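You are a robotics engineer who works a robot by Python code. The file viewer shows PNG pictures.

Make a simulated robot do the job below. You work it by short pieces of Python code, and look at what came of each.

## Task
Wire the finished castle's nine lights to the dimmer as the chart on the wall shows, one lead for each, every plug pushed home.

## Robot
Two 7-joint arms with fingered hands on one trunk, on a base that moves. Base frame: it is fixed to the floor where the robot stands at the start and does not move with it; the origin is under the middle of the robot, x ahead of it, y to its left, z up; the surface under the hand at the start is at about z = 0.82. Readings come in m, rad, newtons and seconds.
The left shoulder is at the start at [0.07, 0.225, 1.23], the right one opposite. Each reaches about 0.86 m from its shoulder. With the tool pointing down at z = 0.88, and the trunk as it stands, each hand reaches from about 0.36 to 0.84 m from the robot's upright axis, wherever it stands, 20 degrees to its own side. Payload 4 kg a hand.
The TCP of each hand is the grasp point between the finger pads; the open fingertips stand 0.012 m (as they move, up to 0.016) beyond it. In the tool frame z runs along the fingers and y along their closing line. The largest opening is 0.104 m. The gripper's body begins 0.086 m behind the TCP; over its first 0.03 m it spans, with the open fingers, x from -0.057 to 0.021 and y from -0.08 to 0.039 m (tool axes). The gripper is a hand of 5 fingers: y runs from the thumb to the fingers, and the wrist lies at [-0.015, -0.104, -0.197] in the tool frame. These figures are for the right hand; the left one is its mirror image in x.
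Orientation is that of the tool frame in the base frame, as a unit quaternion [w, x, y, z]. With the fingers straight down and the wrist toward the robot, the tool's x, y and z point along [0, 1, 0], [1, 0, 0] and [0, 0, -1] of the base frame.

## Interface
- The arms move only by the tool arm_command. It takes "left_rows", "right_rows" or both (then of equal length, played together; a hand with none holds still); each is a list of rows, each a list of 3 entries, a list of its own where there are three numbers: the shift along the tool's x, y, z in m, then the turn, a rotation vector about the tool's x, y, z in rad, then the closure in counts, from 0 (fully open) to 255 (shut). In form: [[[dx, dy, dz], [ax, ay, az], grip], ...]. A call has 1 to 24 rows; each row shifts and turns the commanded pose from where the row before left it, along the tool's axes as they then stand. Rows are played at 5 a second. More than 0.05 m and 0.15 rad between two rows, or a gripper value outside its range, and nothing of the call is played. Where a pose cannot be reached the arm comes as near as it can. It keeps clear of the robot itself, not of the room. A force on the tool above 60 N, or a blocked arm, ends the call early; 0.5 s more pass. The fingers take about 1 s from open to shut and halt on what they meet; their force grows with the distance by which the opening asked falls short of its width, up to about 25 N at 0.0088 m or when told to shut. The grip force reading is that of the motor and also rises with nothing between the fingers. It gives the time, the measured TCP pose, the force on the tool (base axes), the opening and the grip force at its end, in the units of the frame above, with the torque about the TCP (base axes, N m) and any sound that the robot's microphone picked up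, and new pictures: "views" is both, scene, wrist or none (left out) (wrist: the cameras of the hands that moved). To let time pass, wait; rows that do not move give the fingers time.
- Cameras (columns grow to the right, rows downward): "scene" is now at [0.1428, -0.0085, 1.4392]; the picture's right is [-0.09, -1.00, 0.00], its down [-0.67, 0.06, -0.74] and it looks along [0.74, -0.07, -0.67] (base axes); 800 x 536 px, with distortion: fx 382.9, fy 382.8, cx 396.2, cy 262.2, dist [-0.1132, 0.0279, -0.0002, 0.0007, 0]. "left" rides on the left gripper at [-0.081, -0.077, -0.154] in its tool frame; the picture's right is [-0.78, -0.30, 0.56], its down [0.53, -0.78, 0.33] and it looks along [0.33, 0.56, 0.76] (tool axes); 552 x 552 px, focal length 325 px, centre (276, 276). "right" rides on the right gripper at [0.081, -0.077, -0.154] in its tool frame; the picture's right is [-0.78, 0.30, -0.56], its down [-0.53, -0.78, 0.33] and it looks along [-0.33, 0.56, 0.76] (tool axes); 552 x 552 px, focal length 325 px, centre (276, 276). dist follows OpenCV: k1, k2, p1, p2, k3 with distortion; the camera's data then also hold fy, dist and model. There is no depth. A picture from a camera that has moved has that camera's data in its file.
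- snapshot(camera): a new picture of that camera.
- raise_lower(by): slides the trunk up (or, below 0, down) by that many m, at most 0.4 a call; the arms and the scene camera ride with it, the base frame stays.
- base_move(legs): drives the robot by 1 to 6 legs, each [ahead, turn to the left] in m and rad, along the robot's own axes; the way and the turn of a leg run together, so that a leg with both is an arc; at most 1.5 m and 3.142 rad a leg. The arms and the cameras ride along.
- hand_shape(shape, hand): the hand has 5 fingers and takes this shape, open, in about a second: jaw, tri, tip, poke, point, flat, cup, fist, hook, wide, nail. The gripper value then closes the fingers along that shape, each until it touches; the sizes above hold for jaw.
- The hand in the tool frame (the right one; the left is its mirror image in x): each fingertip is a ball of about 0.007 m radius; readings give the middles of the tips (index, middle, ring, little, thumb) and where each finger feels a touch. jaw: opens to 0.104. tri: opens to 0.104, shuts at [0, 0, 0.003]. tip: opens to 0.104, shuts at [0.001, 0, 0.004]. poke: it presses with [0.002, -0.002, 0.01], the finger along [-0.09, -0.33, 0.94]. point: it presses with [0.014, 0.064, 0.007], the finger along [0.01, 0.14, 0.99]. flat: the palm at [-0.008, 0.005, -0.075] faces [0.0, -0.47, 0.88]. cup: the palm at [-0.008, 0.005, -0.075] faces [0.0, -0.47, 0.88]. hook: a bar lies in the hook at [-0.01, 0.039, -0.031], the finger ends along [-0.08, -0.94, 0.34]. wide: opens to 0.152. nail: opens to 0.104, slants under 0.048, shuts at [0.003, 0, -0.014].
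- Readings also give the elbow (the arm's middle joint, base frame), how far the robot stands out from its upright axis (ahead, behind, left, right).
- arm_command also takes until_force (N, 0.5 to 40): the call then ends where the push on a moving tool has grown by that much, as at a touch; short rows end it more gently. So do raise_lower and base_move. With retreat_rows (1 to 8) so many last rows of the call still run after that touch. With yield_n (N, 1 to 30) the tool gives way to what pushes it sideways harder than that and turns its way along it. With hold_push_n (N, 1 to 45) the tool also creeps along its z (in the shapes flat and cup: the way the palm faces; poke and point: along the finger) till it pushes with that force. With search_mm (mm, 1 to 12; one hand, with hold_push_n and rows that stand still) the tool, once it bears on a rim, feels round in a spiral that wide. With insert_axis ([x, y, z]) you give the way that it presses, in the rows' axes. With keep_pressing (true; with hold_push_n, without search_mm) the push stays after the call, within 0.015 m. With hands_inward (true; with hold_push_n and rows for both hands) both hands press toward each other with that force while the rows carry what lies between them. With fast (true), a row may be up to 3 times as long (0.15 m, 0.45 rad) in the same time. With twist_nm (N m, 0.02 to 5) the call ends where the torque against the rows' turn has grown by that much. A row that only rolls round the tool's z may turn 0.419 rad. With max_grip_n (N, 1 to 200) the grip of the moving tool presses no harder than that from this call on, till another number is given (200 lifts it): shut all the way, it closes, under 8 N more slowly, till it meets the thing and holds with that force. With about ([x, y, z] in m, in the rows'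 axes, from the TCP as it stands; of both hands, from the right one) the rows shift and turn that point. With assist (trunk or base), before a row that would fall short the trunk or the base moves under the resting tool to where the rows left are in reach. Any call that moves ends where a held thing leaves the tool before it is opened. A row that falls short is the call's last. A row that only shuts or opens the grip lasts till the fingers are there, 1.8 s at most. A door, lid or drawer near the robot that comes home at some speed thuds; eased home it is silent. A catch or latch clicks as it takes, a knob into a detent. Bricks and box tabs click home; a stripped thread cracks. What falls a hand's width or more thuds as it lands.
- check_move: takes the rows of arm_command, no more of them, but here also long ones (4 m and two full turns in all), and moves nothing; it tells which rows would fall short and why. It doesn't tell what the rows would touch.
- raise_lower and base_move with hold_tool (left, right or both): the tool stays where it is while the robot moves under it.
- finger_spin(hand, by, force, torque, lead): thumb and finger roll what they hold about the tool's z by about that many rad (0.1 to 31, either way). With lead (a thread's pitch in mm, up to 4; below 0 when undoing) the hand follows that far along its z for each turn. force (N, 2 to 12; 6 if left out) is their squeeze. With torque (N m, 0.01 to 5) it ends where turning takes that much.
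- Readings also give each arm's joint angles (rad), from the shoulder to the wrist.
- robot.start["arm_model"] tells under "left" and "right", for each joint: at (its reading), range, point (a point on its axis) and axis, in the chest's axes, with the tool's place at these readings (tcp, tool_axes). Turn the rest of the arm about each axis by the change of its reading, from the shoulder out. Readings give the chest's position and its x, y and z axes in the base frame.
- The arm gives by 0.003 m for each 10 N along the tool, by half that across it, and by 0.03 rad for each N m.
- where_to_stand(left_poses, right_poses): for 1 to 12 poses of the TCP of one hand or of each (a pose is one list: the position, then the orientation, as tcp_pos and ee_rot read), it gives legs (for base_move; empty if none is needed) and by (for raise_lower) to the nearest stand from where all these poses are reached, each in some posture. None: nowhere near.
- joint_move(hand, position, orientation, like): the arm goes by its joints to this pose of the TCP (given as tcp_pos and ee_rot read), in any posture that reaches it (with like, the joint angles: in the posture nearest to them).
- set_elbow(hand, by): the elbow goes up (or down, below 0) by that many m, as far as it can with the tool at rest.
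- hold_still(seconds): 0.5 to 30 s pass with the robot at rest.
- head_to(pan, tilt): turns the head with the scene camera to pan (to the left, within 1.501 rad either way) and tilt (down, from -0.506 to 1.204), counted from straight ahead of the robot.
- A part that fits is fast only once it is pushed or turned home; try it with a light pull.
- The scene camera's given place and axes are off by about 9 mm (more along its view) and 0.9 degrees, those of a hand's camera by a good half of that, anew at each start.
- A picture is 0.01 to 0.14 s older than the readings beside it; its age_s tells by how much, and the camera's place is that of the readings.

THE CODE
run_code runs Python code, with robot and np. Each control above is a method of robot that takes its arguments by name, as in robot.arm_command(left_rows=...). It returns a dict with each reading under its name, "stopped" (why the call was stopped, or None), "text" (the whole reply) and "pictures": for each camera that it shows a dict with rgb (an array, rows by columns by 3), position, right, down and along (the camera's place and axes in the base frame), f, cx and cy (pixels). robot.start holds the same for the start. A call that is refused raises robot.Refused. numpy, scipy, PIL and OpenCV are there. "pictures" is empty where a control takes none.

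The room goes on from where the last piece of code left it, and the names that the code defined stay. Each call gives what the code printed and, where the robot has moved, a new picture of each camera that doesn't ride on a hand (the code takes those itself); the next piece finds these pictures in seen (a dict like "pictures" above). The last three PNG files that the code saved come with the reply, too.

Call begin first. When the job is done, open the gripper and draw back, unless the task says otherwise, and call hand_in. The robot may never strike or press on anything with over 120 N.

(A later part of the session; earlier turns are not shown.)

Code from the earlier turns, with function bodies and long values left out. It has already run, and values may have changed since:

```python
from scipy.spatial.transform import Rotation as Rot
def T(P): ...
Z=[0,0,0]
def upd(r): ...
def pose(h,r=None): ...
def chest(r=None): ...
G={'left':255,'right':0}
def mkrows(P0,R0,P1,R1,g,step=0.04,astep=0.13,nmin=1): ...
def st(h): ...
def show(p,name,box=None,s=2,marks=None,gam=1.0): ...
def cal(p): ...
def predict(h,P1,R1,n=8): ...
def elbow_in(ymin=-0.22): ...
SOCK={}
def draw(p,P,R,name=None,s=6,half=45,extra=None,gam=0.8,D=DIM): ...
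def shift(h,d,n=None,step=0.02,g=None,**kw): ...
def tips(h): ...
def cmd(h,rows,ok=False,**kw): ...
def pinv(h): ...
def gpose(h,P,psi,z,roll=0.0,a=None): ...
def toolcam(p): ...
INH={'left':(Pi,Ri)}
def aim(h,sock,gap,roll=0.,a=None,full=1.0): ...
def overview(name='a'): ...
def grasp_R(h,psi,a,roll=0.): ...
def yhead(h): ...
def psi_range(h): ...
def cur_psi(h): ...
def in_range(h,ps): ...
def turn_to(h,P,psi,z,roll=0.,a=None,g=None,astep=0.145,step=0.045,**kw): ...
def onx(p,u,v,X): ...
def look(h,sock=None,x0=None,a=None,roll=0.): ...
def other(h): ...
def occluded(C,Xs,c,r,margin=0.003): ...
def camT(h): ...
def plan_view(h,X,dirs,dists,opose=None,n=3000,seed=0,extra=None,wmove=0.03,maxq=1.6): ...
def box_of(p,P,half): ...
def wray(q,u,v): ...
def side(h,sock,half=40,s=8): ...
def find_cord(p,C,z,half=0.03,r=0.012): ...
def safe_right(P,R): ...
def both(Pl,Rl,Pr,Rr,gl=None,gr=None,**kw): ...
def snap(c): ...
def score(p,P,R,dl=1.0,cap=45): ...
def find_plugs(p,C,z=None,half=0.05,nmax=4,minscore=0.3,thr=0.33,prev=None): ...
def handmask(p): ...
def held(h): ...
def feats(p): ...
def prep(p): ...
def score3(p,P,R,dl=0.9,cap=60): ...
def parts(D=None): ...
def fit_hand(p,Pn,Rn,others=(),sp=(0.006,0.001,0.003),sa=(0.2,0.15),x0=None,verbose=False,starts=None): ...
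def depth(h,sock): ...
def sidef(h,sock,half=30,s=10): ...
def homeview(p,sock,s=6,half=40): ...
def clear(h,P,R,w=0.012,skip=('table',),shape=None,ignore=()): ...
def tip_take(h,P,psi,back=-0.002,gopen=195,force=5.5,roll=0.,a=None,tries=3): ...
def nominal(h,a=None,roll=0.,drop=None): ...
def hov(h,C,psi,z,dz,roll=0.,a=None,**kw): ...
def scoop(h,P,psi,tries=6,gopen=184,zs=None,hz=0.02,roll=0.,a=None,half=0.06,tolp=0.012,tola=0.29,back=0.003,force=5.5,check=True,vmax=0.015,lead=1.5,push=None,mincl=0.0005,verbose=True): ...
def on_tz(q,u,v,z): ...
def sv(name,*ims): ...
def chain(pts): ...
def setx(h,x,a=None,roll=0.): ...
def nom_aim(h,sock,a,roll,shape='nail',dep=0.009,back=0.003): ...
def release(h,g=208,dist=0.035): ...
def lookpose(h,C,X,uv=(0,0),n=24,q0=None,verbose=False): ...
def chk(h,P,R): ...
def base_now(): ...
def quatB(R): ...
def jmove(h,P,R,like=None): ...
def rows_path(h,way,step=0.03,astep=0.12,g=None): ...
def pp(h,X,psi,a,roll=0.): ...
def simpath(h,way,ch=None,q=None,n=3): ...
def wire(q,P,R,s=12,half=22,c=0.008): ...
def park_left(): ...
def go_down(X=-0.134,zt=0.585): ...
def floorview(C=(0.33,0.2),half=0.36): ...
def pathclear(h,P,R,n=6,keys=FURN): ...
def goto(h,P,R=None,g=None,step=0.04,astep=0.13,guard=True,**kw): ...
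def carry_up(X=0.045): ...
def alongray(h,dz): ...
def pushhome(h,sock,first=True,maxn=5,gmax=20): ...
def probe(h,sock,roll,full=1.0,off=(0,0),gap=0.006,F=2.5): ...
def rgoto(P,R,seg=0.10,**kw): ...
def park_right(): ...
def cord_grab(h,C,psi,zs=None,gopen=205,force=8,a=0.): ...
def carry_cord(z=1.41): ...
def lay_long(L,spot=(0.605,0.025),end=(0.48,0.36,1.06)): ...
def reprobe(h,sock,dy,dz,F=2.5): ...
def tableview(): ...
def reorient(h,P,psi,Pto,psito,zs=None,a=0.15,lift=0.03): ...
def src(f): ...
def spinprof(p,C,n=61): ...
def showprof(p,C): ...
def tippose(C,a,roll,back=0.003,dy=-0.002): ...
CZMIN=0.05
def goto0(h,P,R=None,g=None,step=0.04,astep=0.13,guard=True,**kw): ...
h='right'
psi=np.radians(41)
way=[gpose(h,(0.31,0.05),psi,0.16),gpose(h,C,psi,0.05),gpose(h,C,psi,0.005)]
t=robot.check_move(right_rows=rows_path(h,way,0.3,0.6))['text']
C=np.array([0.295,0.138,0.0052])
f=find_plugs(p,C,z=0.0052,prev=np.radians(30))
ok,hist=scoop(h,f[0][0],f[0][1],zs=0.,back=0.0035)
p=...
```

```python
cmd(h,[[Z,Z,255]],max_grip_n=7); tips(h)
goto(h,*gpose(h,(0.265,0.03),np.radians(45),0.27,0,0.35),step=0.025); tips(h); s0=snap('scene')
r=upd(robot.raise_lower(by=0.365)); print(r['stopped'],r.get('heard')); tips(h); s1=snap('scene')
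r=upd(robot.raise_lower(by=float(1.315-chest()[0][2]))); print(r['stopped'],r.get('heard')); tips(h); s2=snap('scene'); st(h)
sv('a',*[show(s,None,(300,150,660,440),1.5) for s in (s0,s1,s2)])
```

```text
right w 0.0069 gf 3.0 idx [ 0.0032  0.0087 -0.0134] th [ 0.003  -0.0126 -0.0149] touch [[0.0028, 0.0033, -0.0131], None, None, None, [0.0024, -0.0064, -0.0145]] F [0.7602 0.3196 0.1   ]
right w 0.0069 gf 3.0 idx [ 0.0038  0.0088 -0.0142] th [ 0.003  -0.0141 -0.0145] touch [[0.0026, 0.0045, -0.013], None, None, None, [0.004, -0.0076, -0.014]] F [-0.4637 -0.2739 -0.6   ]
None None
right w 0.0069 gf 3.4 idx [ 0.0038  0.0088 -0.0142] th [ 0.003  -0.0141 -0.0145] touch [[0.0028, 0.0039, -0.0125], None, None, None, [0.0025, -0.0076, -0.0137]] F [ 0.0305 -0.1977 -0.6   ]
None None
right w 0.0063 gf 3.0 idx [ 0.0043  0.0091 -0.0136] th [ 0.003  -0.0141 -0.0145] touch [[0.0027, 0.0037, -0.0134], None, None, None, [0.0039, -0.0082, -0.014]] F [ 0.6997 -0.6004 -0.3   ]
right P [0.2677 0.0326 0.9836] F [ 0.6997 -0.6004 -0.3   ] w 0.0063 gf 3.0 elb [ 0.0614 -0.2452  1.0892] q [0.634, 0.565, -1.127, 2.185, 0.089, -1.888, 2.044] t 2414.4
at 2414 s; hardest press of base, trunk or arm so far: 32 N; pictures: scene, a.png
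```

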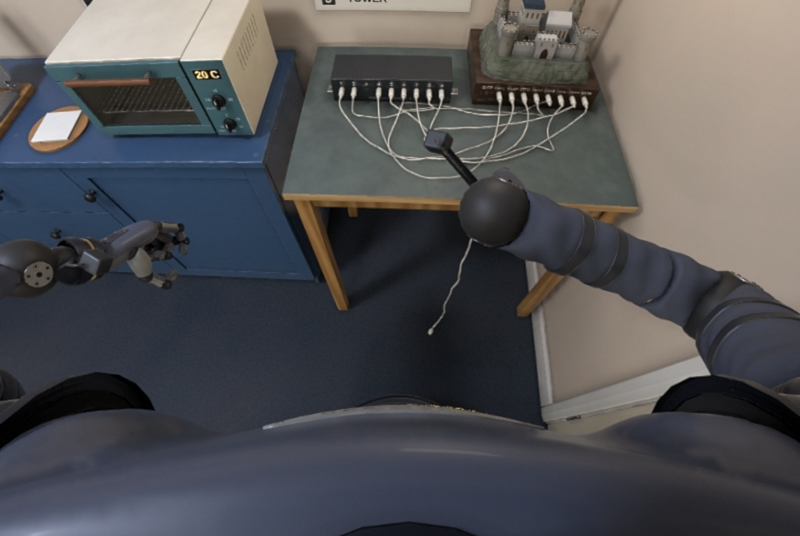

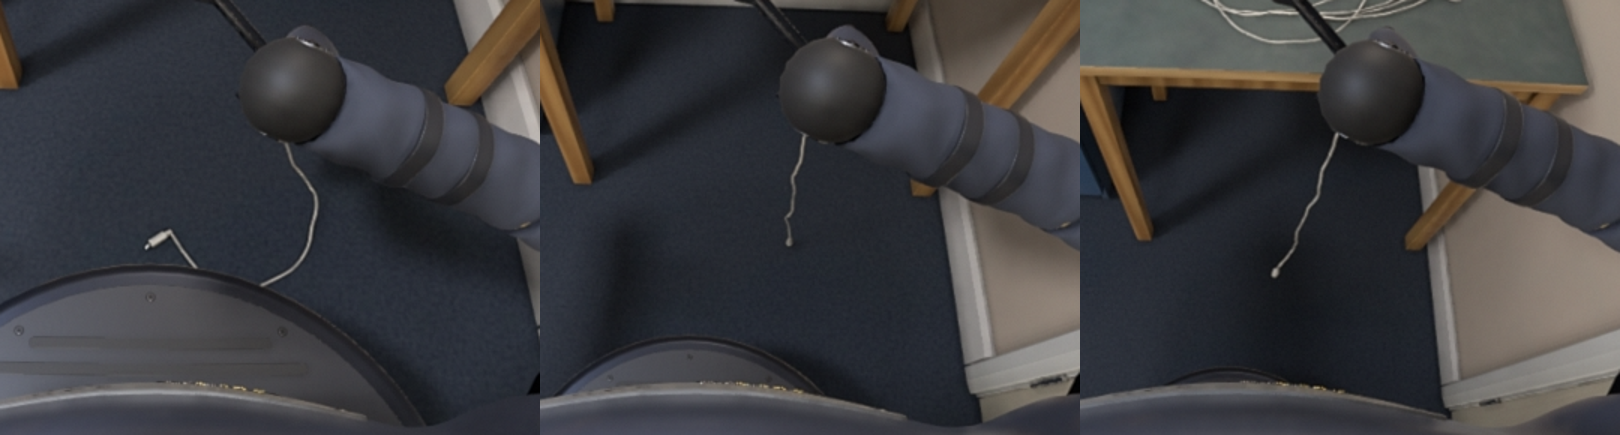

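```python
def equiv(bp,P,R):
    b=base_now(); Rz=Rot.from_rotvec([0,0,b[2]-bp[2]]).as_matrix()
    return np.r_[b[:2],0]+Rz@(P-np.r_[bp[:2],0]),Rz@R
def tpose(C,a,roll,back=0.003,yaw=0.):
    R=grasp_R(h,0.006+yaw,a,roll); return C-[back,0,0]-R@np.array([0.0005,-0.001,0.0037]),R
tests={'c1nail':[aim(h,'c1',0.05,-0.55),aim(h,'c1',-0.01,-0.55)],
       'c1tip':[tpose(SOCK['c1']-[0.03,0,-0.03],0.4,0),tpose(SOCK['c1']-[0.016,0,0],0.4,0)],
       'd3tip':[tpose(SOCK['d3']-[0.06,0,0],0.4,0.0,yaw=-0.1),tpose(SOCK['d3']-[0.008,0,0.003],0.4,0.0,yaw=-0.1)]}
for bp in [(0.05,0.14,0.04),(0.045,0.19,0.24),(0.045,0.22,0.34),(0.05,0.22,0.04),(0.05,0.27,0.04)]:
    o=[]
    for k,w in tests.items():
        t=robot.check_move(right_rows=rows_path(h,[equiv(np.array(bp),*x) for x in w],0.3,0.6))['text']; o.append((k,'ok' if t.startswith('every') else t[28:150]))
    print(bp,o)
```

```text
(0.05, 0.14, 0.04) [('c1nail', ' row 3 (row 3: the arm is stretched; short by 0.017 m and 0.0 rad; the last pose is in reach with the trunk moved by -0.15'), ('c1tip', 'ok'), ('d3tip', " row 2, 3 (row 2: the arm would meet the robot's body; short by 0.061 m and 0.192 rad; no clear posture reaches the last p")]
(0.045, 0.19, 0.24) [('c1nail', 'ok'), ('c1tip', 'ok'), ('d3tip', ' row 3 (row 3: the arm is stretched; short by 0.007 m and 0.0 rad; the last pose is in reach with the trunk moved by -0.15')]
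(0.045, 0.22, 0.34) [('c1nail', 'ok'), ('c1tip', 'ok'), ('d3tip', 'ok')]
(0.05, 0.22, 0.04) [('c1nail', 'ok'), ('c1tip', 'ok'), ('d3tip', " row 2, 3 (row 2: the arm would meet the robot's body; short by 0.011 m and 0.035 rad; the last pose is in reach with the ")]
(0.05, 0.27, 0.04) [('c1nail', 'ok'), ('c1tip', 'ok'), ('d3tip', " row 3 (row 3: the arm would meet the robot's body; short by 0.006 m and 0.0 rad; the last pose is in reach with the trunk")]
at 2418 s; hardest press of base, trunk or arm so far: 32 N; pictures: scene
```

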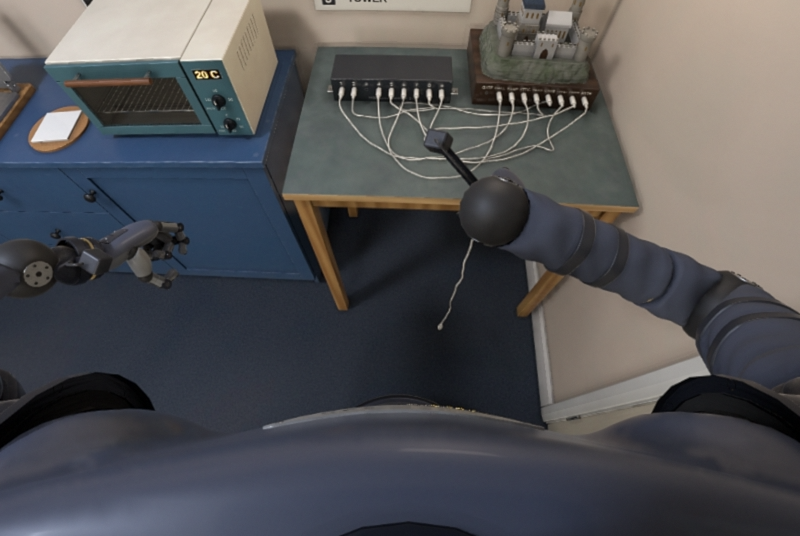

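```python
b=base_now(); r=upd(robot.base_move(legs=[[0,float(0.345-b[2])]])); print(r['stopped'],base_now()); tips(h)
b=base_now(); Rz=Rot.from_rotvec([0,0,b[2]]).as_matrix(); tgt=np.r_[b[:2],0]+Rz@np.array([0.40,-0.30,0])
rgoto(*gpose(h,tgt[:2],np.radians(35),0.97,0,0.35),seg=0.15,step=0.025,astep=0.1); st(h)
d=(0.058-b[0])/np.cos(b[2]); r=upd(robot.base_move(legs=[[float(d),0]])); print(r['stopped'],r.get('heard'),base_now()); tips(h); st('left'); st(h)
upd(robot.head_to(pan=-0.3,tilt=1.1))
p,im,ro=look(h,None,x0=INH['rightx']); sv('a',im,show(p,None,None,1))
```

```text
None [-0.2048  0.1323  0.344 ]
right w 0.0063 gf 3.0 idx [ 0.0043  0.0091 -0.0136] th [ 0.003  -0.0141 -0.0145] touch [[0.0032, 0.0037, -0.0132], None, None, None, [0.0027, -0.0077, -0.0134]] F [-0.418  -0.5704 -0.6   ]
elbow [ 0.098  -0.2822  1.1335] -> [-0.0927 -0.103   0.9924]
right P [ 0.2785 -0.016   0.9561] F [0.0836 0.1141 0.3   ] w 0.0066 gf 3.2 elb [-0.0927 -0.103   0.9924] q [-0.201, 0.105, -0.061, 2.335, -0.487, -1.67, 1.353] t 2424.9
None None [0.0619 0.2282 0.343 ]
right w 0.0066 gf 3.0 idx [ 0.0042  0.0088 -0.0138] th [ 0.0026 -0.014  -0.0152] touch [[0.0039, 0.0039, -0.0128], None, None, None, [0.0017, -0.0078, -0.0138]] F [ 0.1593  0.9352 -0.2   ]
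left P [0.3003 0.7013 0.9378] F [ 0.6844 -0.5015  0.4   ] w 0.0286 gf 0.0 elb [-0.0568  0.7736  1.318 ] q [0.892, 1.639, -1.634, 2.009, 1.506, -0.176, 0.232] t 2427.4
right P [0.5439 0.0773 0.9565] F [ 0.1593  0.9352 -0.2   ] w 0.0066 gf 3.0 elb [ 0.1722 -0.0073  0.9908] q [-0.201, 0.106, -0.063, 2.335, -0.489, -1.67, 1.356] t 2427.4
in hand [ 2.7 -0.1  3.2 -2.3  1.7 -0.7] score 0.62 Pi [ 0.0049 -0.0022 -0.0126]
at 2429 s; hardest press of base, trunk or arm so far: 32 N; pictures: scene, a.png
```

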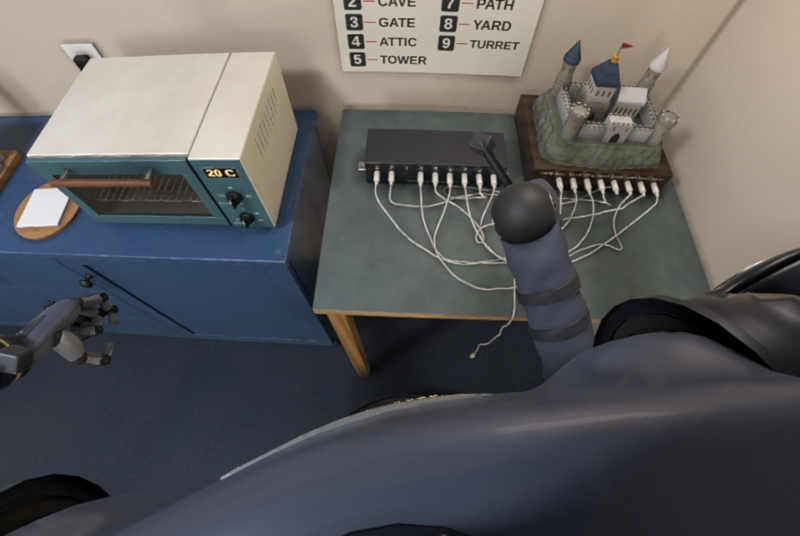

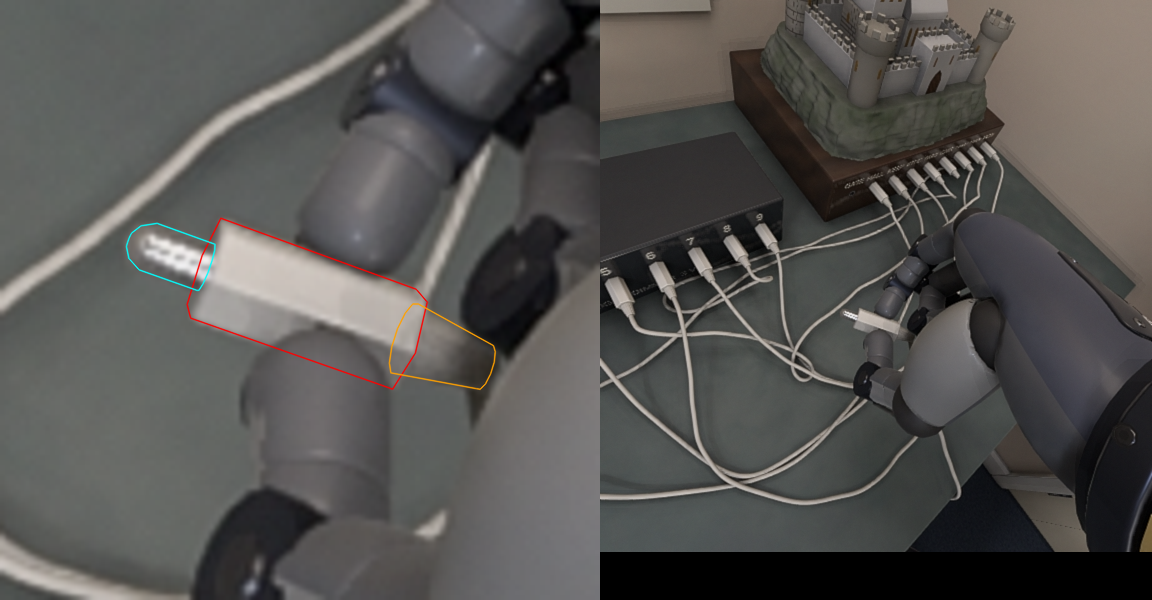

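```python
CZMIN=0.87; roll=-0.55
print(clear(h,*aim(h,'c1',-0.007,roll),0.007,skip=()))
P,R=aim(h,'c1',0.05,roll); print(chk(h,P,R)[:100])
rgoto(P+[-0.02,0.01,0.025],R,seg=0.15,step=0.02,astep=0.11); tips(h)
goto(h,*aim(h,'c1',0.035,roll),step=0.012); tips(h)
p,im,ro=look(h,'c1',x0=INH['rightx']); q=toolcam(p); sv('a',im,wire(q,*INH[h],s=13),show(p,None,(120,150,420,450),2))
```

```text
(0.0046, 'c2', 14)
every row is in reach
right fingertips at the last pose, as now bent (base frame): [[0.614, -0.147, 
right w 0.0064 gf 3.3 idx [ 0.0028  0.0096 -0.0129] th [ 0.003  -0.0147 -0.0159] touch [[0.0029, 0.0044, -0.0129], None, None, None, [0.0027, -0.0082, -0.0142]] F [ 0.1824  0.1293 -0.1   ]
right w 0.0064 gf 3.0 idx [ 0.0028  0.0096 -0.0129] th [ 0.003  -0.0147 -0.0159] touch [[0.0024, 0.004, -0.0131], None, None, None, [0.0031, -0.008, -0.0145]] F [ 0.9426  0.4489 -0.1   ]
in hand [ 3.  -0.8  2.6  1.  -0.9  1. ] score 0.59 Pi [ 0.0049 -0.0014 -0.0118]
at 2436 s; hardest press of base, trunk or arm so far: 32 N; pictures: scene, a.png
```

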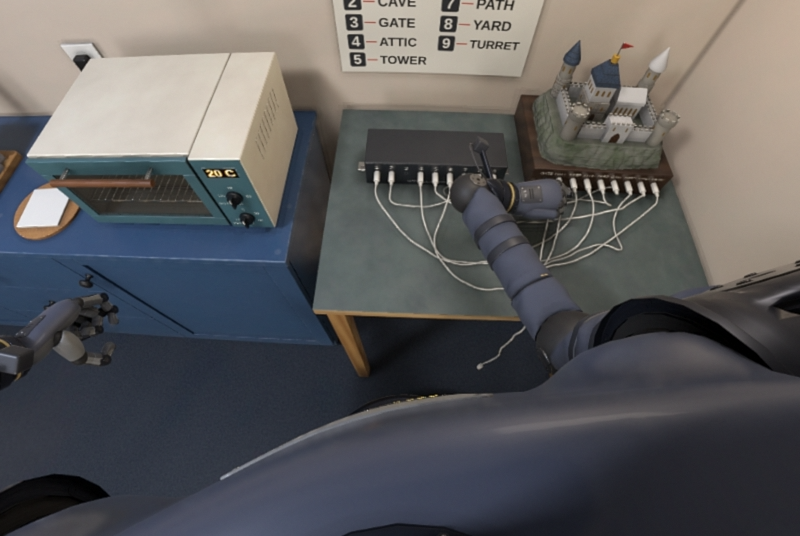

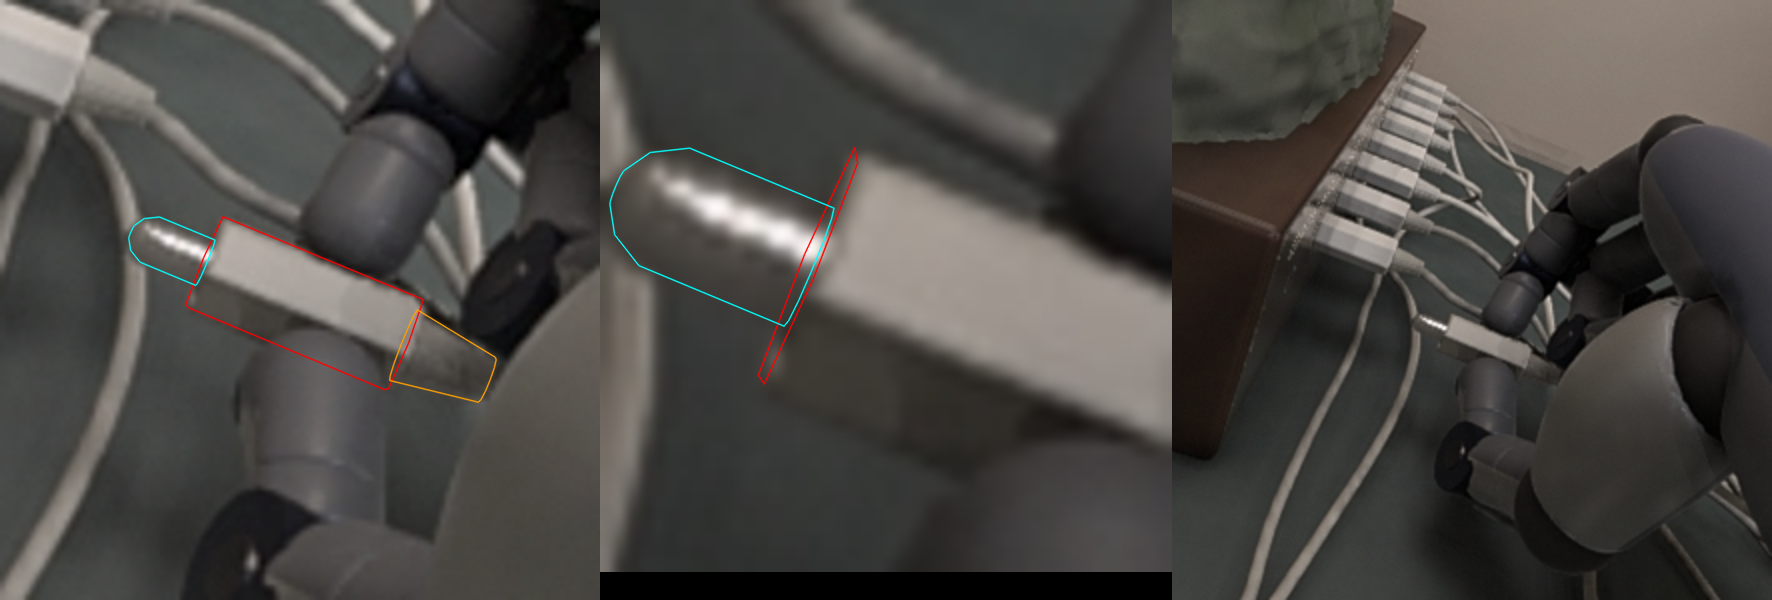

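```python
setx(h,[2.7,-0.6,2.6,-1.5,0.4,1.0]); a0=draw(q,*INH[h],s=6,half=45); sv('b',a0)
d=probe(h,'c1',roll,F=2.0); tips(h)
```

```text
aimed [-7.3 -0.8  0. ]
probe True [ 1.4 -0.3  0.3] [-1.4  0.7  0. ] 0.007
right w 0.007 gf 3.9 idx [ 0.0047  0.0086 -0.0138] th [ 0.0029 -0.013  -0.0144] touch [[0.0045, 0.004, -0.0124], None, None, None, [0.0032, -0.0073, -0.0135]] F [-1.422   0.6914  0.    ]
at 2441 s; hardest press of base, trunk or arm so far: 32 N; pictures: scene, b.png, a.png
```

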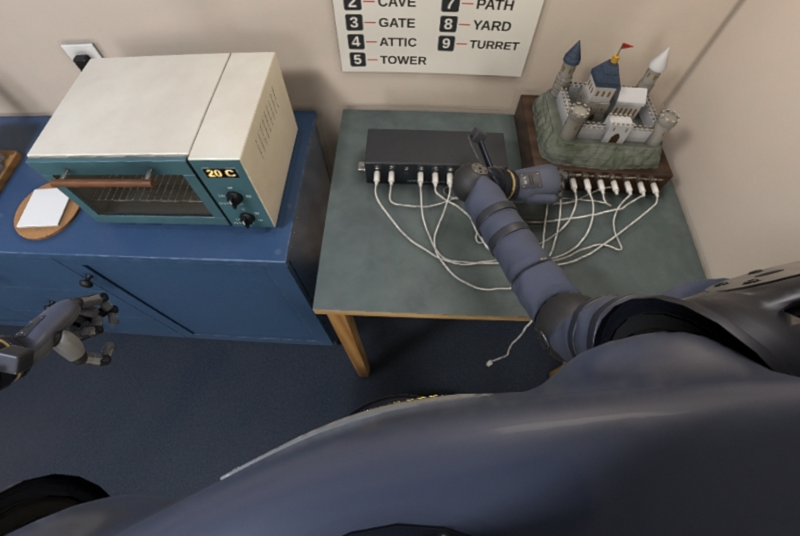

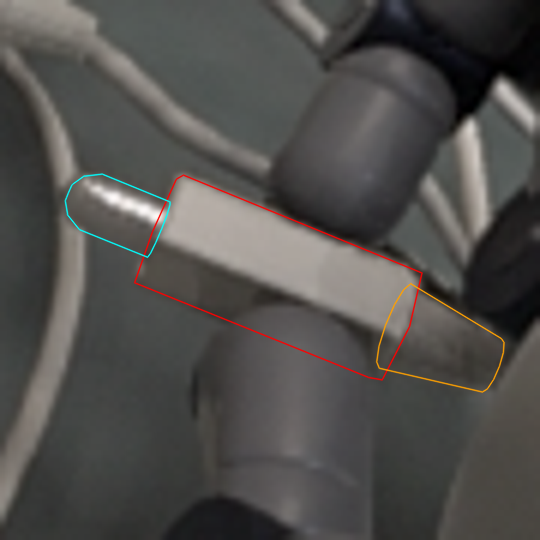

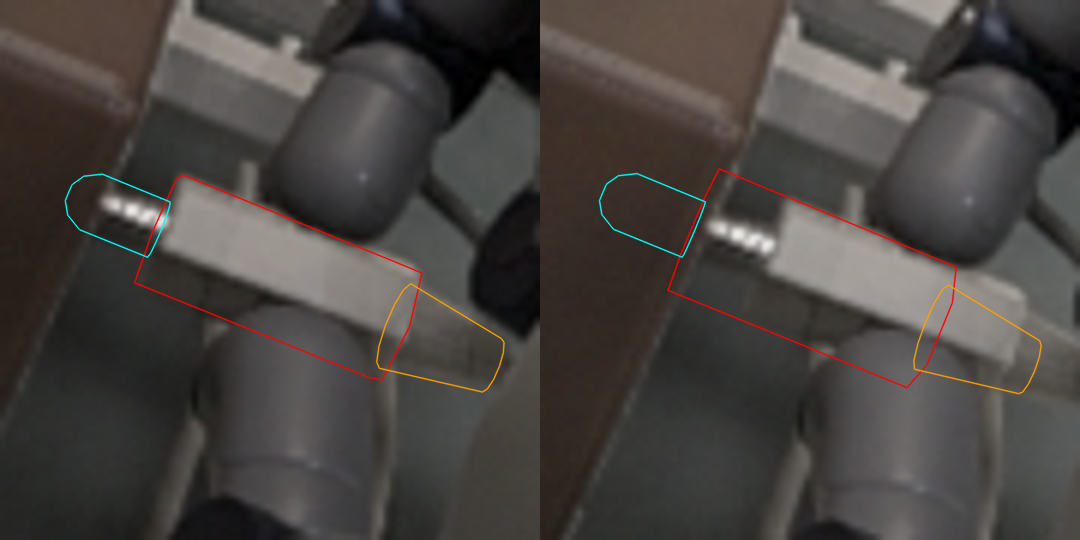

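```python
r=shift(h,[0.005,0,0.0003],n=7,until_force=5,max_grip_n=12,ok=True); print(bool(r['stopped']),r.get('heard'),depth(h,'c1').round(1),T(r[h+'_wrist_force']).round(1)); tips(h)
p=cal(snap(h)); q=toolcam(p); sv('a',draw(q,*INH[h],s=6,half=45),draw(p,SOCK['c1']-[0.012+0.0035,0,0],np.eye(3),s=6,half=45,gam=0.7))
```

```text
False None [ 3.3  0.3 -0.7] [-4.6 -0.2  0.7]
right w 0.0046 gf 11.5 idx [ 0.0033  0.0086 -0.0127] th [ 0.0022 -0.0123 -0.0152] touch [[0.0031, 0.0044, -0.0132], None, None, None, [0.0018, -0.0078, -0.0138]] F [-4.6225 -0.2069  0.7   ]
at 2442 s; hardest press of base, trunk or arm so far: 32 N; pictures: scene, a.png
```

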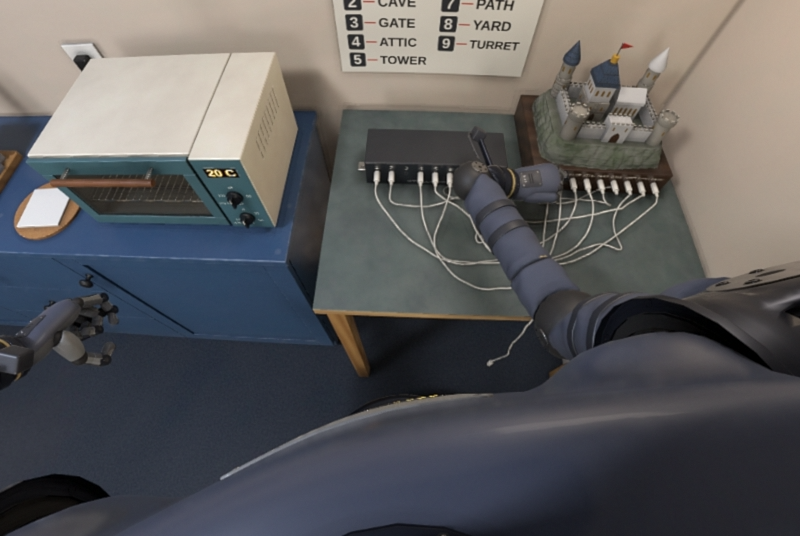

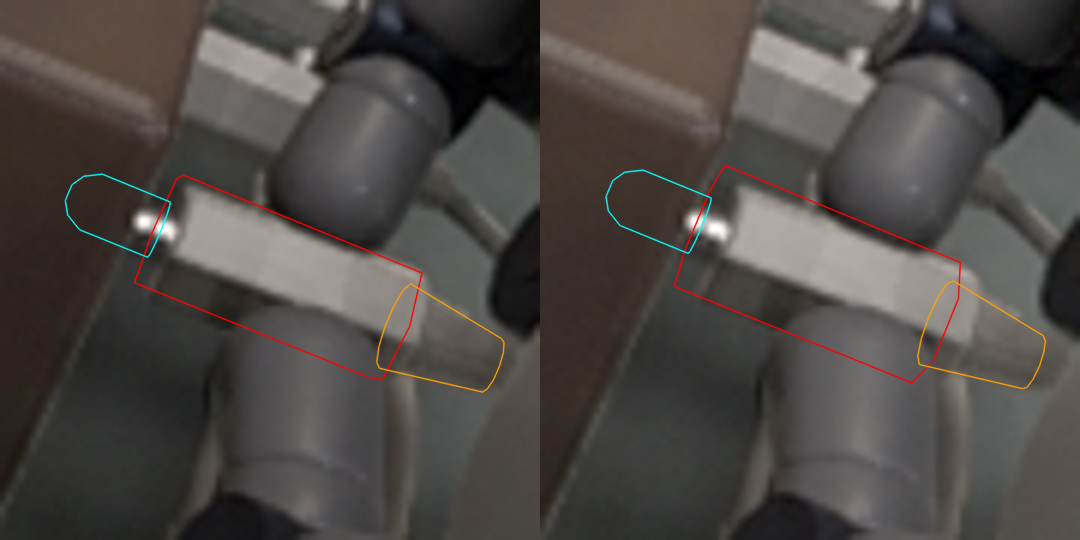

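```python
r=shift(h,[0.0036,0.0,0.0006],n=5,until_force=6,max_grip_n=17,ok=True); print(bool(r['stopped']),r.get('heard'),depth(h,'c1').round(1),T(r[h+'_wrist_force']).round(1)); tips(h)
p=cal(snap(h)); q=toolcam(p); sv('a',draw(q,*INH[h],s=6,half=45),draw(p,SOCK['c1']-[0.012+0.0035,0,0],np.eye(3),s=6,half=45,gam=0.7))
```

```text
False None [ 5.4 -0.5 -0.2] [-8.5  0.2  0.2]
right w 0.0047 gf 16.8 idx [ 0.0036  0.0077 -0.0132] th [ 0.0016 -0.0121 -0.0149] touch [[0.003, 0.0045, -0.0126], None, None, None, [0.0036, -0.007, -0.0139]] F [-8.5305  0.2023  0.2   ]
at 2444 s; hardest press of base, trunk or arm so far: 32 N; pictures: scene, a.png
```

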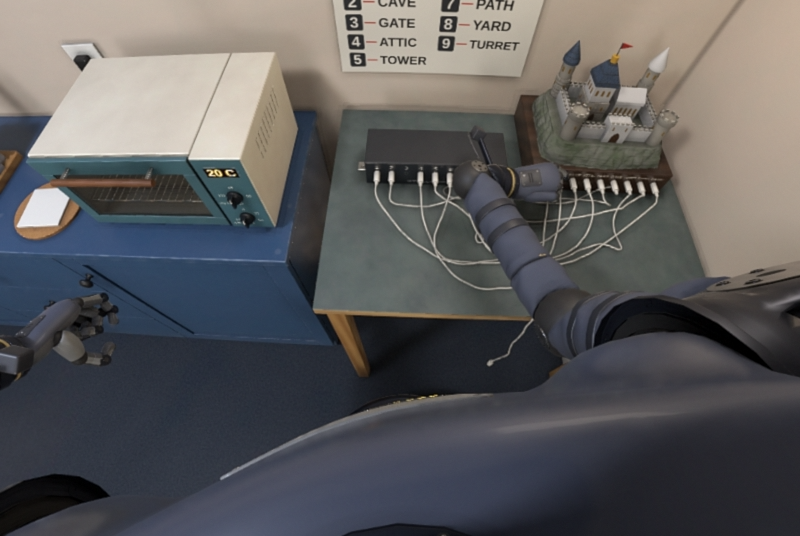

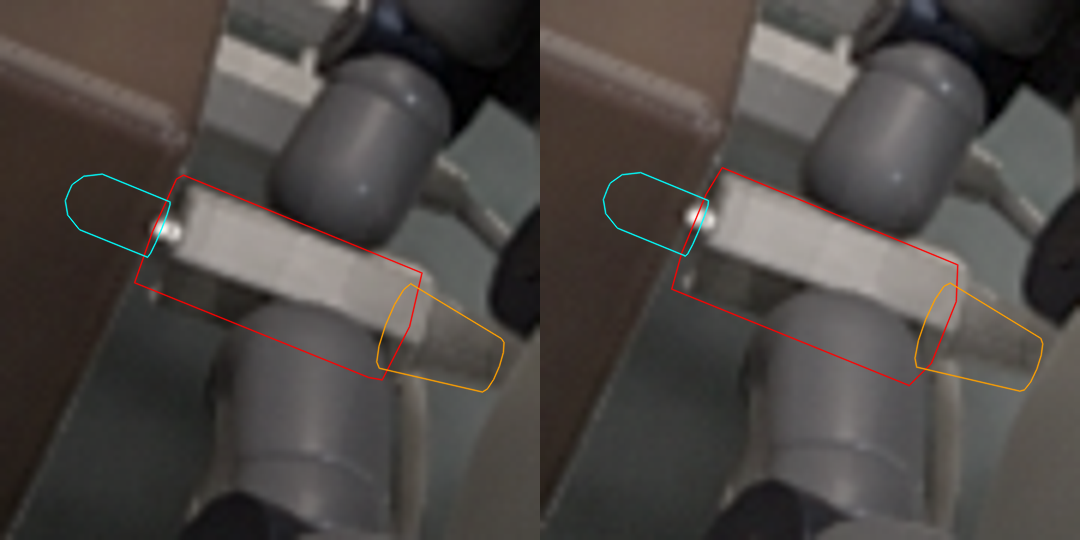

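```python
r=shift(h,[0.0018,0.0003,0.0],n=3,max_grip_n=17,ok=True); print(r.get('heard'),depth(h,'c1').round(1),T(r[h+'_wrist_force']).round(1))
for k in range(5):
    P0,R0=pose(h); r=cmd(h,mkrows(P0,R0,P0-[0.0011,0,0],R0,255)+[[Z,Z,255]]*3,ok=True); F=T(r[h+'_wrist_force']); print(k,depth(h,'c1').round(1),F.round(2),[l for l in r['text'].split('\n') if 'mean' in l][:1])
    if F[0]>1.2: break
p=cal(snap(h)); sv('a',draw(p,SOCK['c1']-[0.012+0.0035,0,0],np.eye(3),s=6,half=45,gam=0.7))
```

```text
None [9.7 0.2 0.1] [-9.1 -0.5 -0.5]
0 [ 9.3  0.3 -0.1] [-5.25 -0.1   1.1 ] ['left_mean force: [0.23, 0.36, -0.17]']
1 [ 7.  0. -0.] [-3.71  0.44 -0.5 ] ['left_mean force: [-0.26, -0.11, 0.08]']
2 [ 6.9 -0.  -0. ] [-3.44 -0.02 -1.3 ] ['left_mean force: [-0.67, -0.1, 0.01]']
3 [ 5.5 -1.   0.3] [-2.49  0.42  1.  ] ['left_mean force: [-0.17, -0.03, -0.25]']
4 [ 7.   0.6 -0.4] [-0.68 -0.81 -0.4 ] ['left_mean force: [-0.27, 0.37, -0.2]']
at 2450 s; hardest press of base, trunk or arm so far: 32 N; pictures: scene, a.png
```

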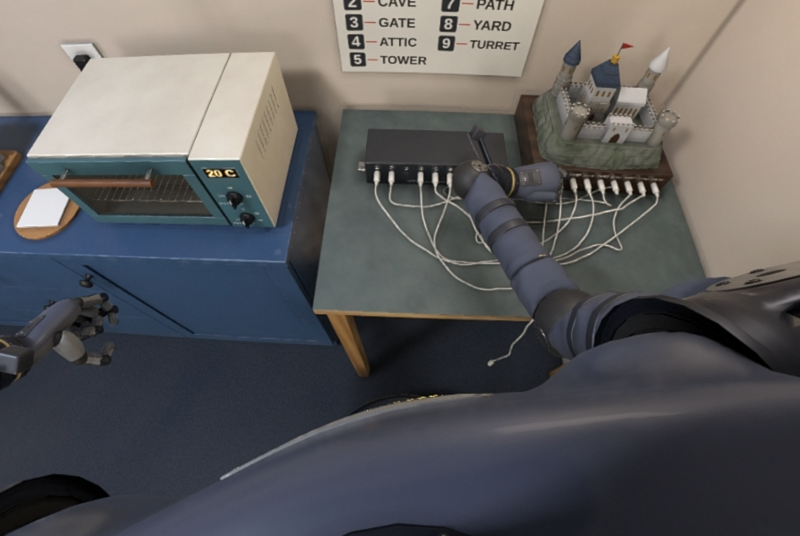

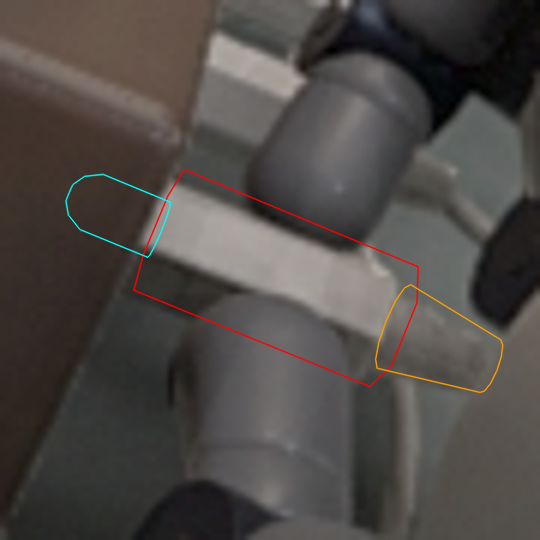

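```python
for k in range(2):
    P0,R0=pose(h); r=cmd(h,mkrows(P0,R0,P0-[0.0011,0,0],R0,255)+[[Z,Z,255]]*3,ok=True); F=T(r[h+'_mean force']); print(k,depth(h,'c1').round(1),F.round(2))
    if F[0]>0.9: break
p=cal(snap(h)); sv('a',draw(p,SOCK['c1']-[0.012+0.0035,0,0],np.eye(3),s=6,half=45,gam=0.7))
```

```text
0 [ 6.7  0.6 -0.8] [ 1.73  0.15 -0.14]
at 2451 s; hardest press of base, trunk or arm so far: 32 N; pictures: scene, a.png
```

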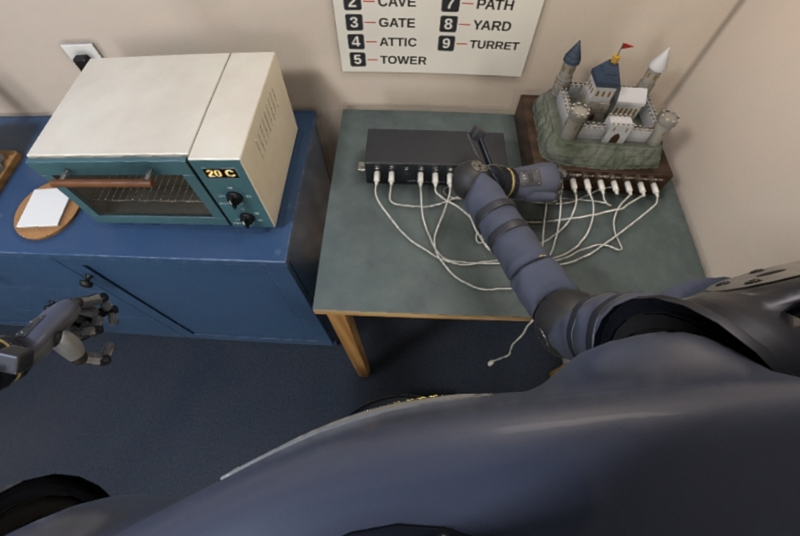

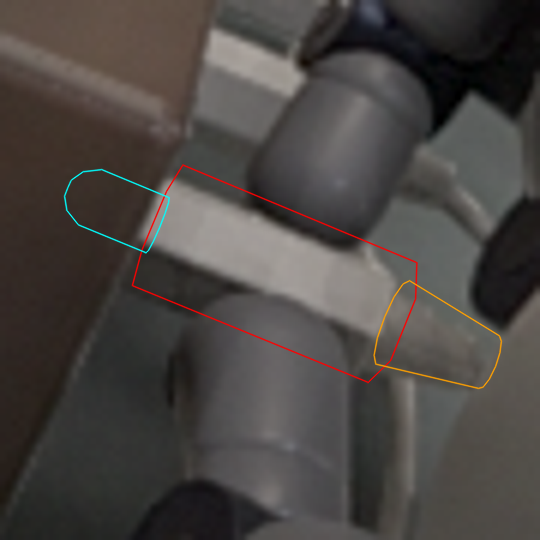

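```python
shift(h,[0.0007,0,0],n=1,ok=True)
release(h,g=200,dist=0.03)
PH=SOCK['c1']-[0.012+0.0018,0,0]
p=cal(snap(h)); showprof(p,PH); a1=draw(p,PH,np.eye(3),s=8,half=35,gam=0.7)
shift(h,[-0.01,0,0.02],n=2)
upd(robot.hand_shape(shape='tip',hand='right')); G[h]=0; cmd(h,[[Z,Z,175]],max_grip_n=5.5)
R=grasp_R(h,0.006,0.35,0.); P=PH+[-0.008,0.005,0.033]-R@pinv(h); print(clear(h,P,R,0.03,skip=()))
goto(h,P,R,step=0.02); p2=cal(snap(h)); showprof(p2,PH); st(h)
sv('a',a1,draw(p2,PH,np.eye(3),s=8,half=35,gam=0.7))
```

```text
right w 0.0226 gf 0.1 idx [ 0.0018  0.0193 -0.0131] th [ 0.0023 -0.0196 -0.0146] touch None F [-0.4184  0.7449 -0.1   ]
view angle 37
  edge at -5.75 mm, step 5.2 -> angle -36 (mod60 24)
  edge at -1.25 mm, step 20.3 -> angle 25 (mod60 25)
  edge at 5.50 mm, step -16.6 -> angle 102 (mod60 42)
[ 32  32  32  32  32  34  37  42  47  52  54  55  54  54  54  54  53  53  52  52  51  50  51  58  72  92 113 129 138 142 143 143 142 141 141 141 141 142 142
 142 142 141 142 142 142 141 137 129 119 108  96  80  63  47  37  33  33  34  35  36  37]
(0.0156, 'base', 12)
view angle 69
  edge at -5.50 mm, step 15.0 -> angle 3 (mod60 3)
  edge at -3.50 mm, step 9.2 -> angle 33 (mod60 33)
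  edge at 2.75 mm, step -3.7 -> angle 96 (mod60 36)
  edge at 6.25 mm, step -19.7 -> angle 159 (mod60 39)
[ 46  45  45  44  42  42  46  54  68  84  97 104 106 108 113 122 131 140 147 151 152 153 152 152 151 151 151 151 151 152 152 153 153 154 154 155 155 155 154
 154 153 149 145 142 141 141 141 141 142 143 143 143 141 134 120 101  81  65  54  49  47]
right P [ 0.6804 -0.0395  0.8995] F [0.2965 0.0457 0.3   ] w 0.0342 gf 0.1 elb [ 0.3023 -0.0031  1.0052] q [0.183, 0.213, 0.119, 1.67, -0.517, -1.672, 1.777] t 2458.9
at 2459 s; hardest press of base, trunk or arm so far: 32 N; pictures: scene, a.png
```

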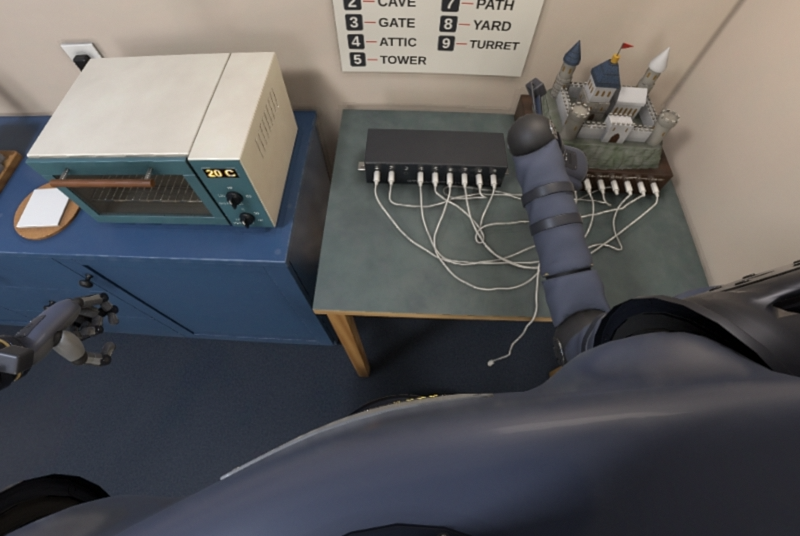

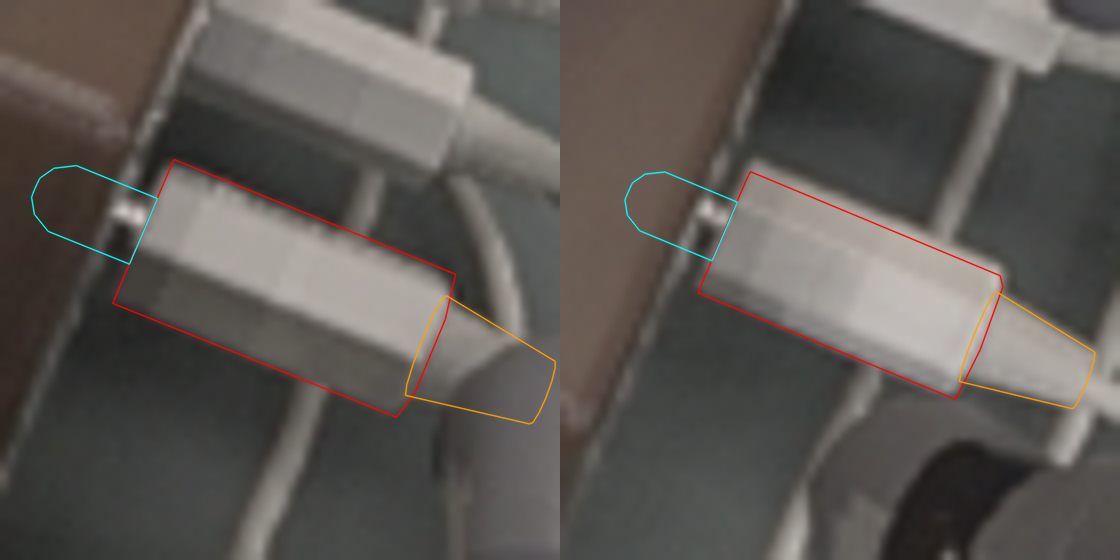

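```python
PH2=PH+[0,-0.0005,-0.0005]
Pg,Rg=tippose(PH2,0.4,0.0,0.0045,dy=-0.0002); print(clear(h,Pg,Rg,0.017,skip=()))
goto(h,Pg-Rg[:,2]*0.02,Rg,g=210,step=0.01)
r=goto(h,Pg,Rg,step=0.005,until_force=3); print(r['stopped'])
P1,R1=pose(h); print('err',((P1-Pg)*1e3).round(1))
if np.linalg.norm(P1-Pg)>0.0012: shift(h,0.7*(Pg-P1),n=1); P1,R1=pose(h); print('err',((P1-Pg)*1e3).round(1))
tips(h); p=cal(snap(h)); a1=draw(p,PH2,np.eye(3),s=6,half=45,gam=0.7)
cmd(h,[[Z,Z,255]],max_grip_n=5.5); tips(h)
p=cal(snap(h)); sv('a',a1,draw(p,PH2,np.eye(3),s=6,half=45,gam=0.7))
```

```text
(0.0022, 'c2', 14)
None
err [-0.  -0.3 -1.1]
right w 0.0176 gf 0.1 idx [0.0001 0.0152 0.0049] th [-0.0003 -0.0167  0.0032] touch [[0.0001, 0.0264, -0.0007], None, None, None, None] F [-0.829   0.7828 -0.2   ]
right w 0.0075 gf 5.1 idx [0.0014 0.0103 0.0038] th [-0.0005 -0.013   0.0028] touch [[0.0009, 0.0051, 0.0022], None, None, None, [0.0003, -0.0064, 0.0032]] F [-0.0684 -0.2129 -0.4   ]
at 2462 s; hardest press of base, trunk or arm so far: 32 N; pictures: scene, a.png
```

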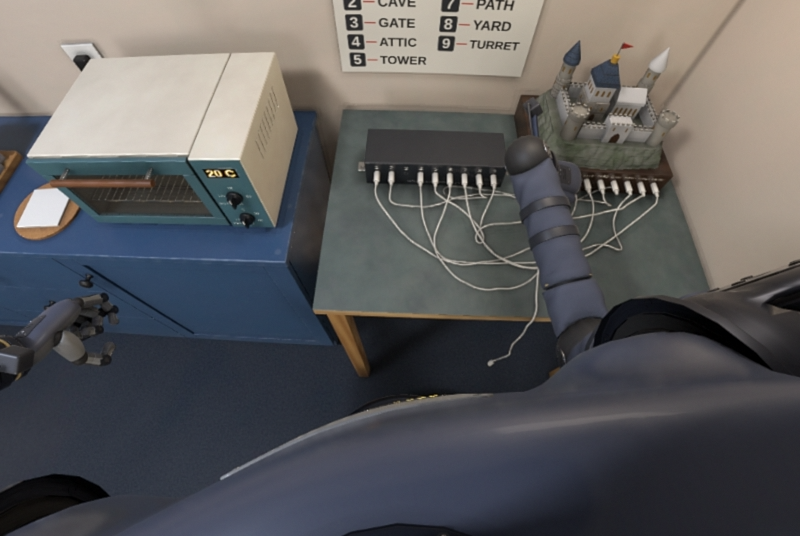

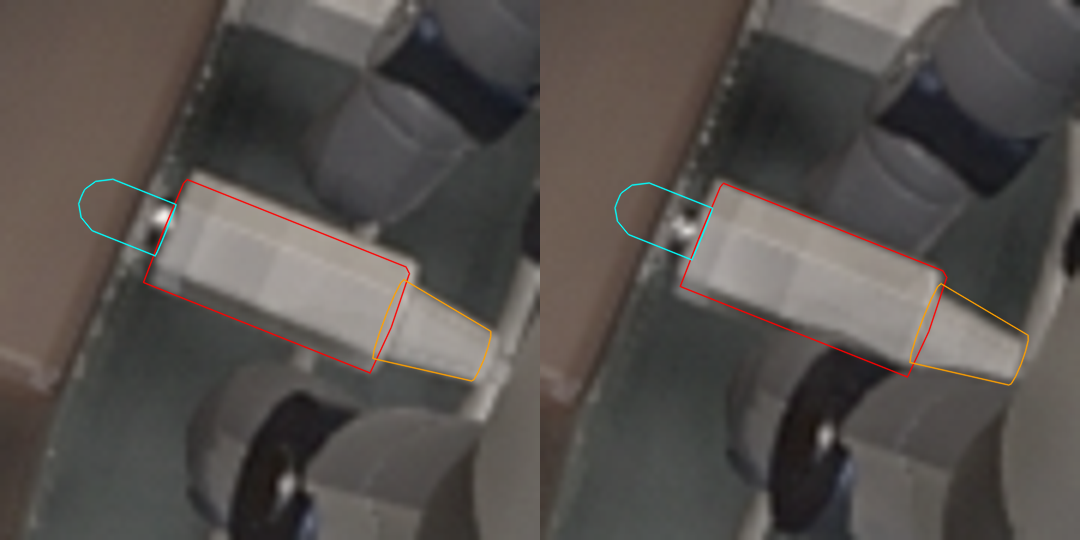

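```python
cmd(h,[[Z,Z,255]]*2,max_grip_n=11); tips(h)
r=shift(h,[-0.005,0,0.0003],n=5,until_force=9,ok=True); print(r['stopped'],r.get('heard')); tips(h); p=cal(snap(h)); a1=draw(p,PH2,np.eye(3),s=6,half=45,gam=0.7)
sv('a',a1)
```

```text
right w 0.0068 gf 10.7 idx [0.0022 0.0088 0.0041] th [ 0.0004 -0.0124  0.0027] touch [[0.0018, 0.0049, 0.0029], None, None, None, [0.0003, -0.0069, 0.0031]] F [-0.8742 -0.236  -0.6   ]
None None
right w 0.0068 gf 11.3 idx [0.0022 0.0088 0.0041] th [ 0.0019 -0.0117  0.0025] touch [[0.0015, 0.0042, 0.0031], None, None, None, [0.0013, -0.007, 0.003]] F [ 6.6074 -1.5107 -1.1   ]
at 2464 s; hardest press of base, trunk or arm so far: 32 N; pictures: scene, a.png
```

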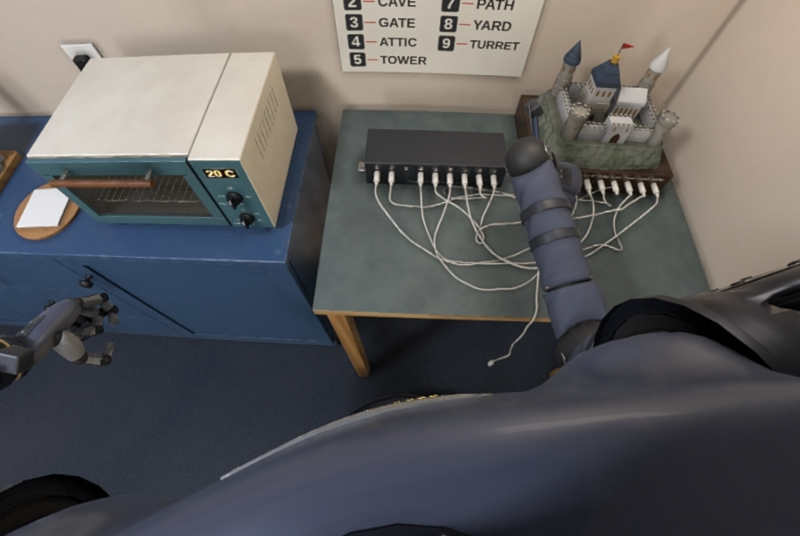

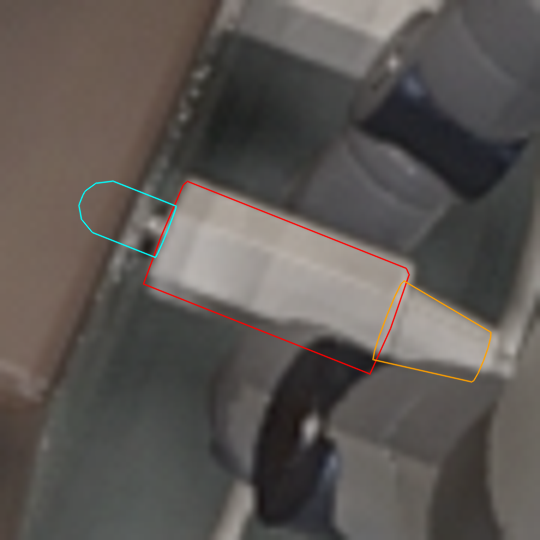

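```python
cmd(h,[[Z,Z,255]]*2,max_grip_n=17); tips(h)
r=shift(h,[-0.003,-0.0004,-0.0004],n=4,ok=True); print(r['stopped'],r.get('heard')); tips(h); p=cal(snap(h)); a1=draw(p,PH2,np.eye(3),s=6,half=45,gam=0.7)
sv('a',a1)
```

```text
right w 0.0053 gf 17.2 idx [0.0022 0.0088 0.0041] th [ 0.0019 -0.0117  0.0025] touch [[0.0021, 0.0046, 0.0025], None, None, None, [0.0025, -0.0062, 0.0033]] F [ 6.4624  0.0859 -0.7   ]
None None
right w 0.0052 gf 16.8 idx [0.001  0.0086 0.0032] th [ 0.0007 -0.0126  0.003 ] touch [[0.0012, 0.0048, 0.0022], None, None, None, [0.0008, -0.0071, 0.0031]] F [-0.6309 -0.502   0.4   ]
at 2466 s; hardest press of base, trunk or arm so far: 32 N; pictures: scene, a.png
```

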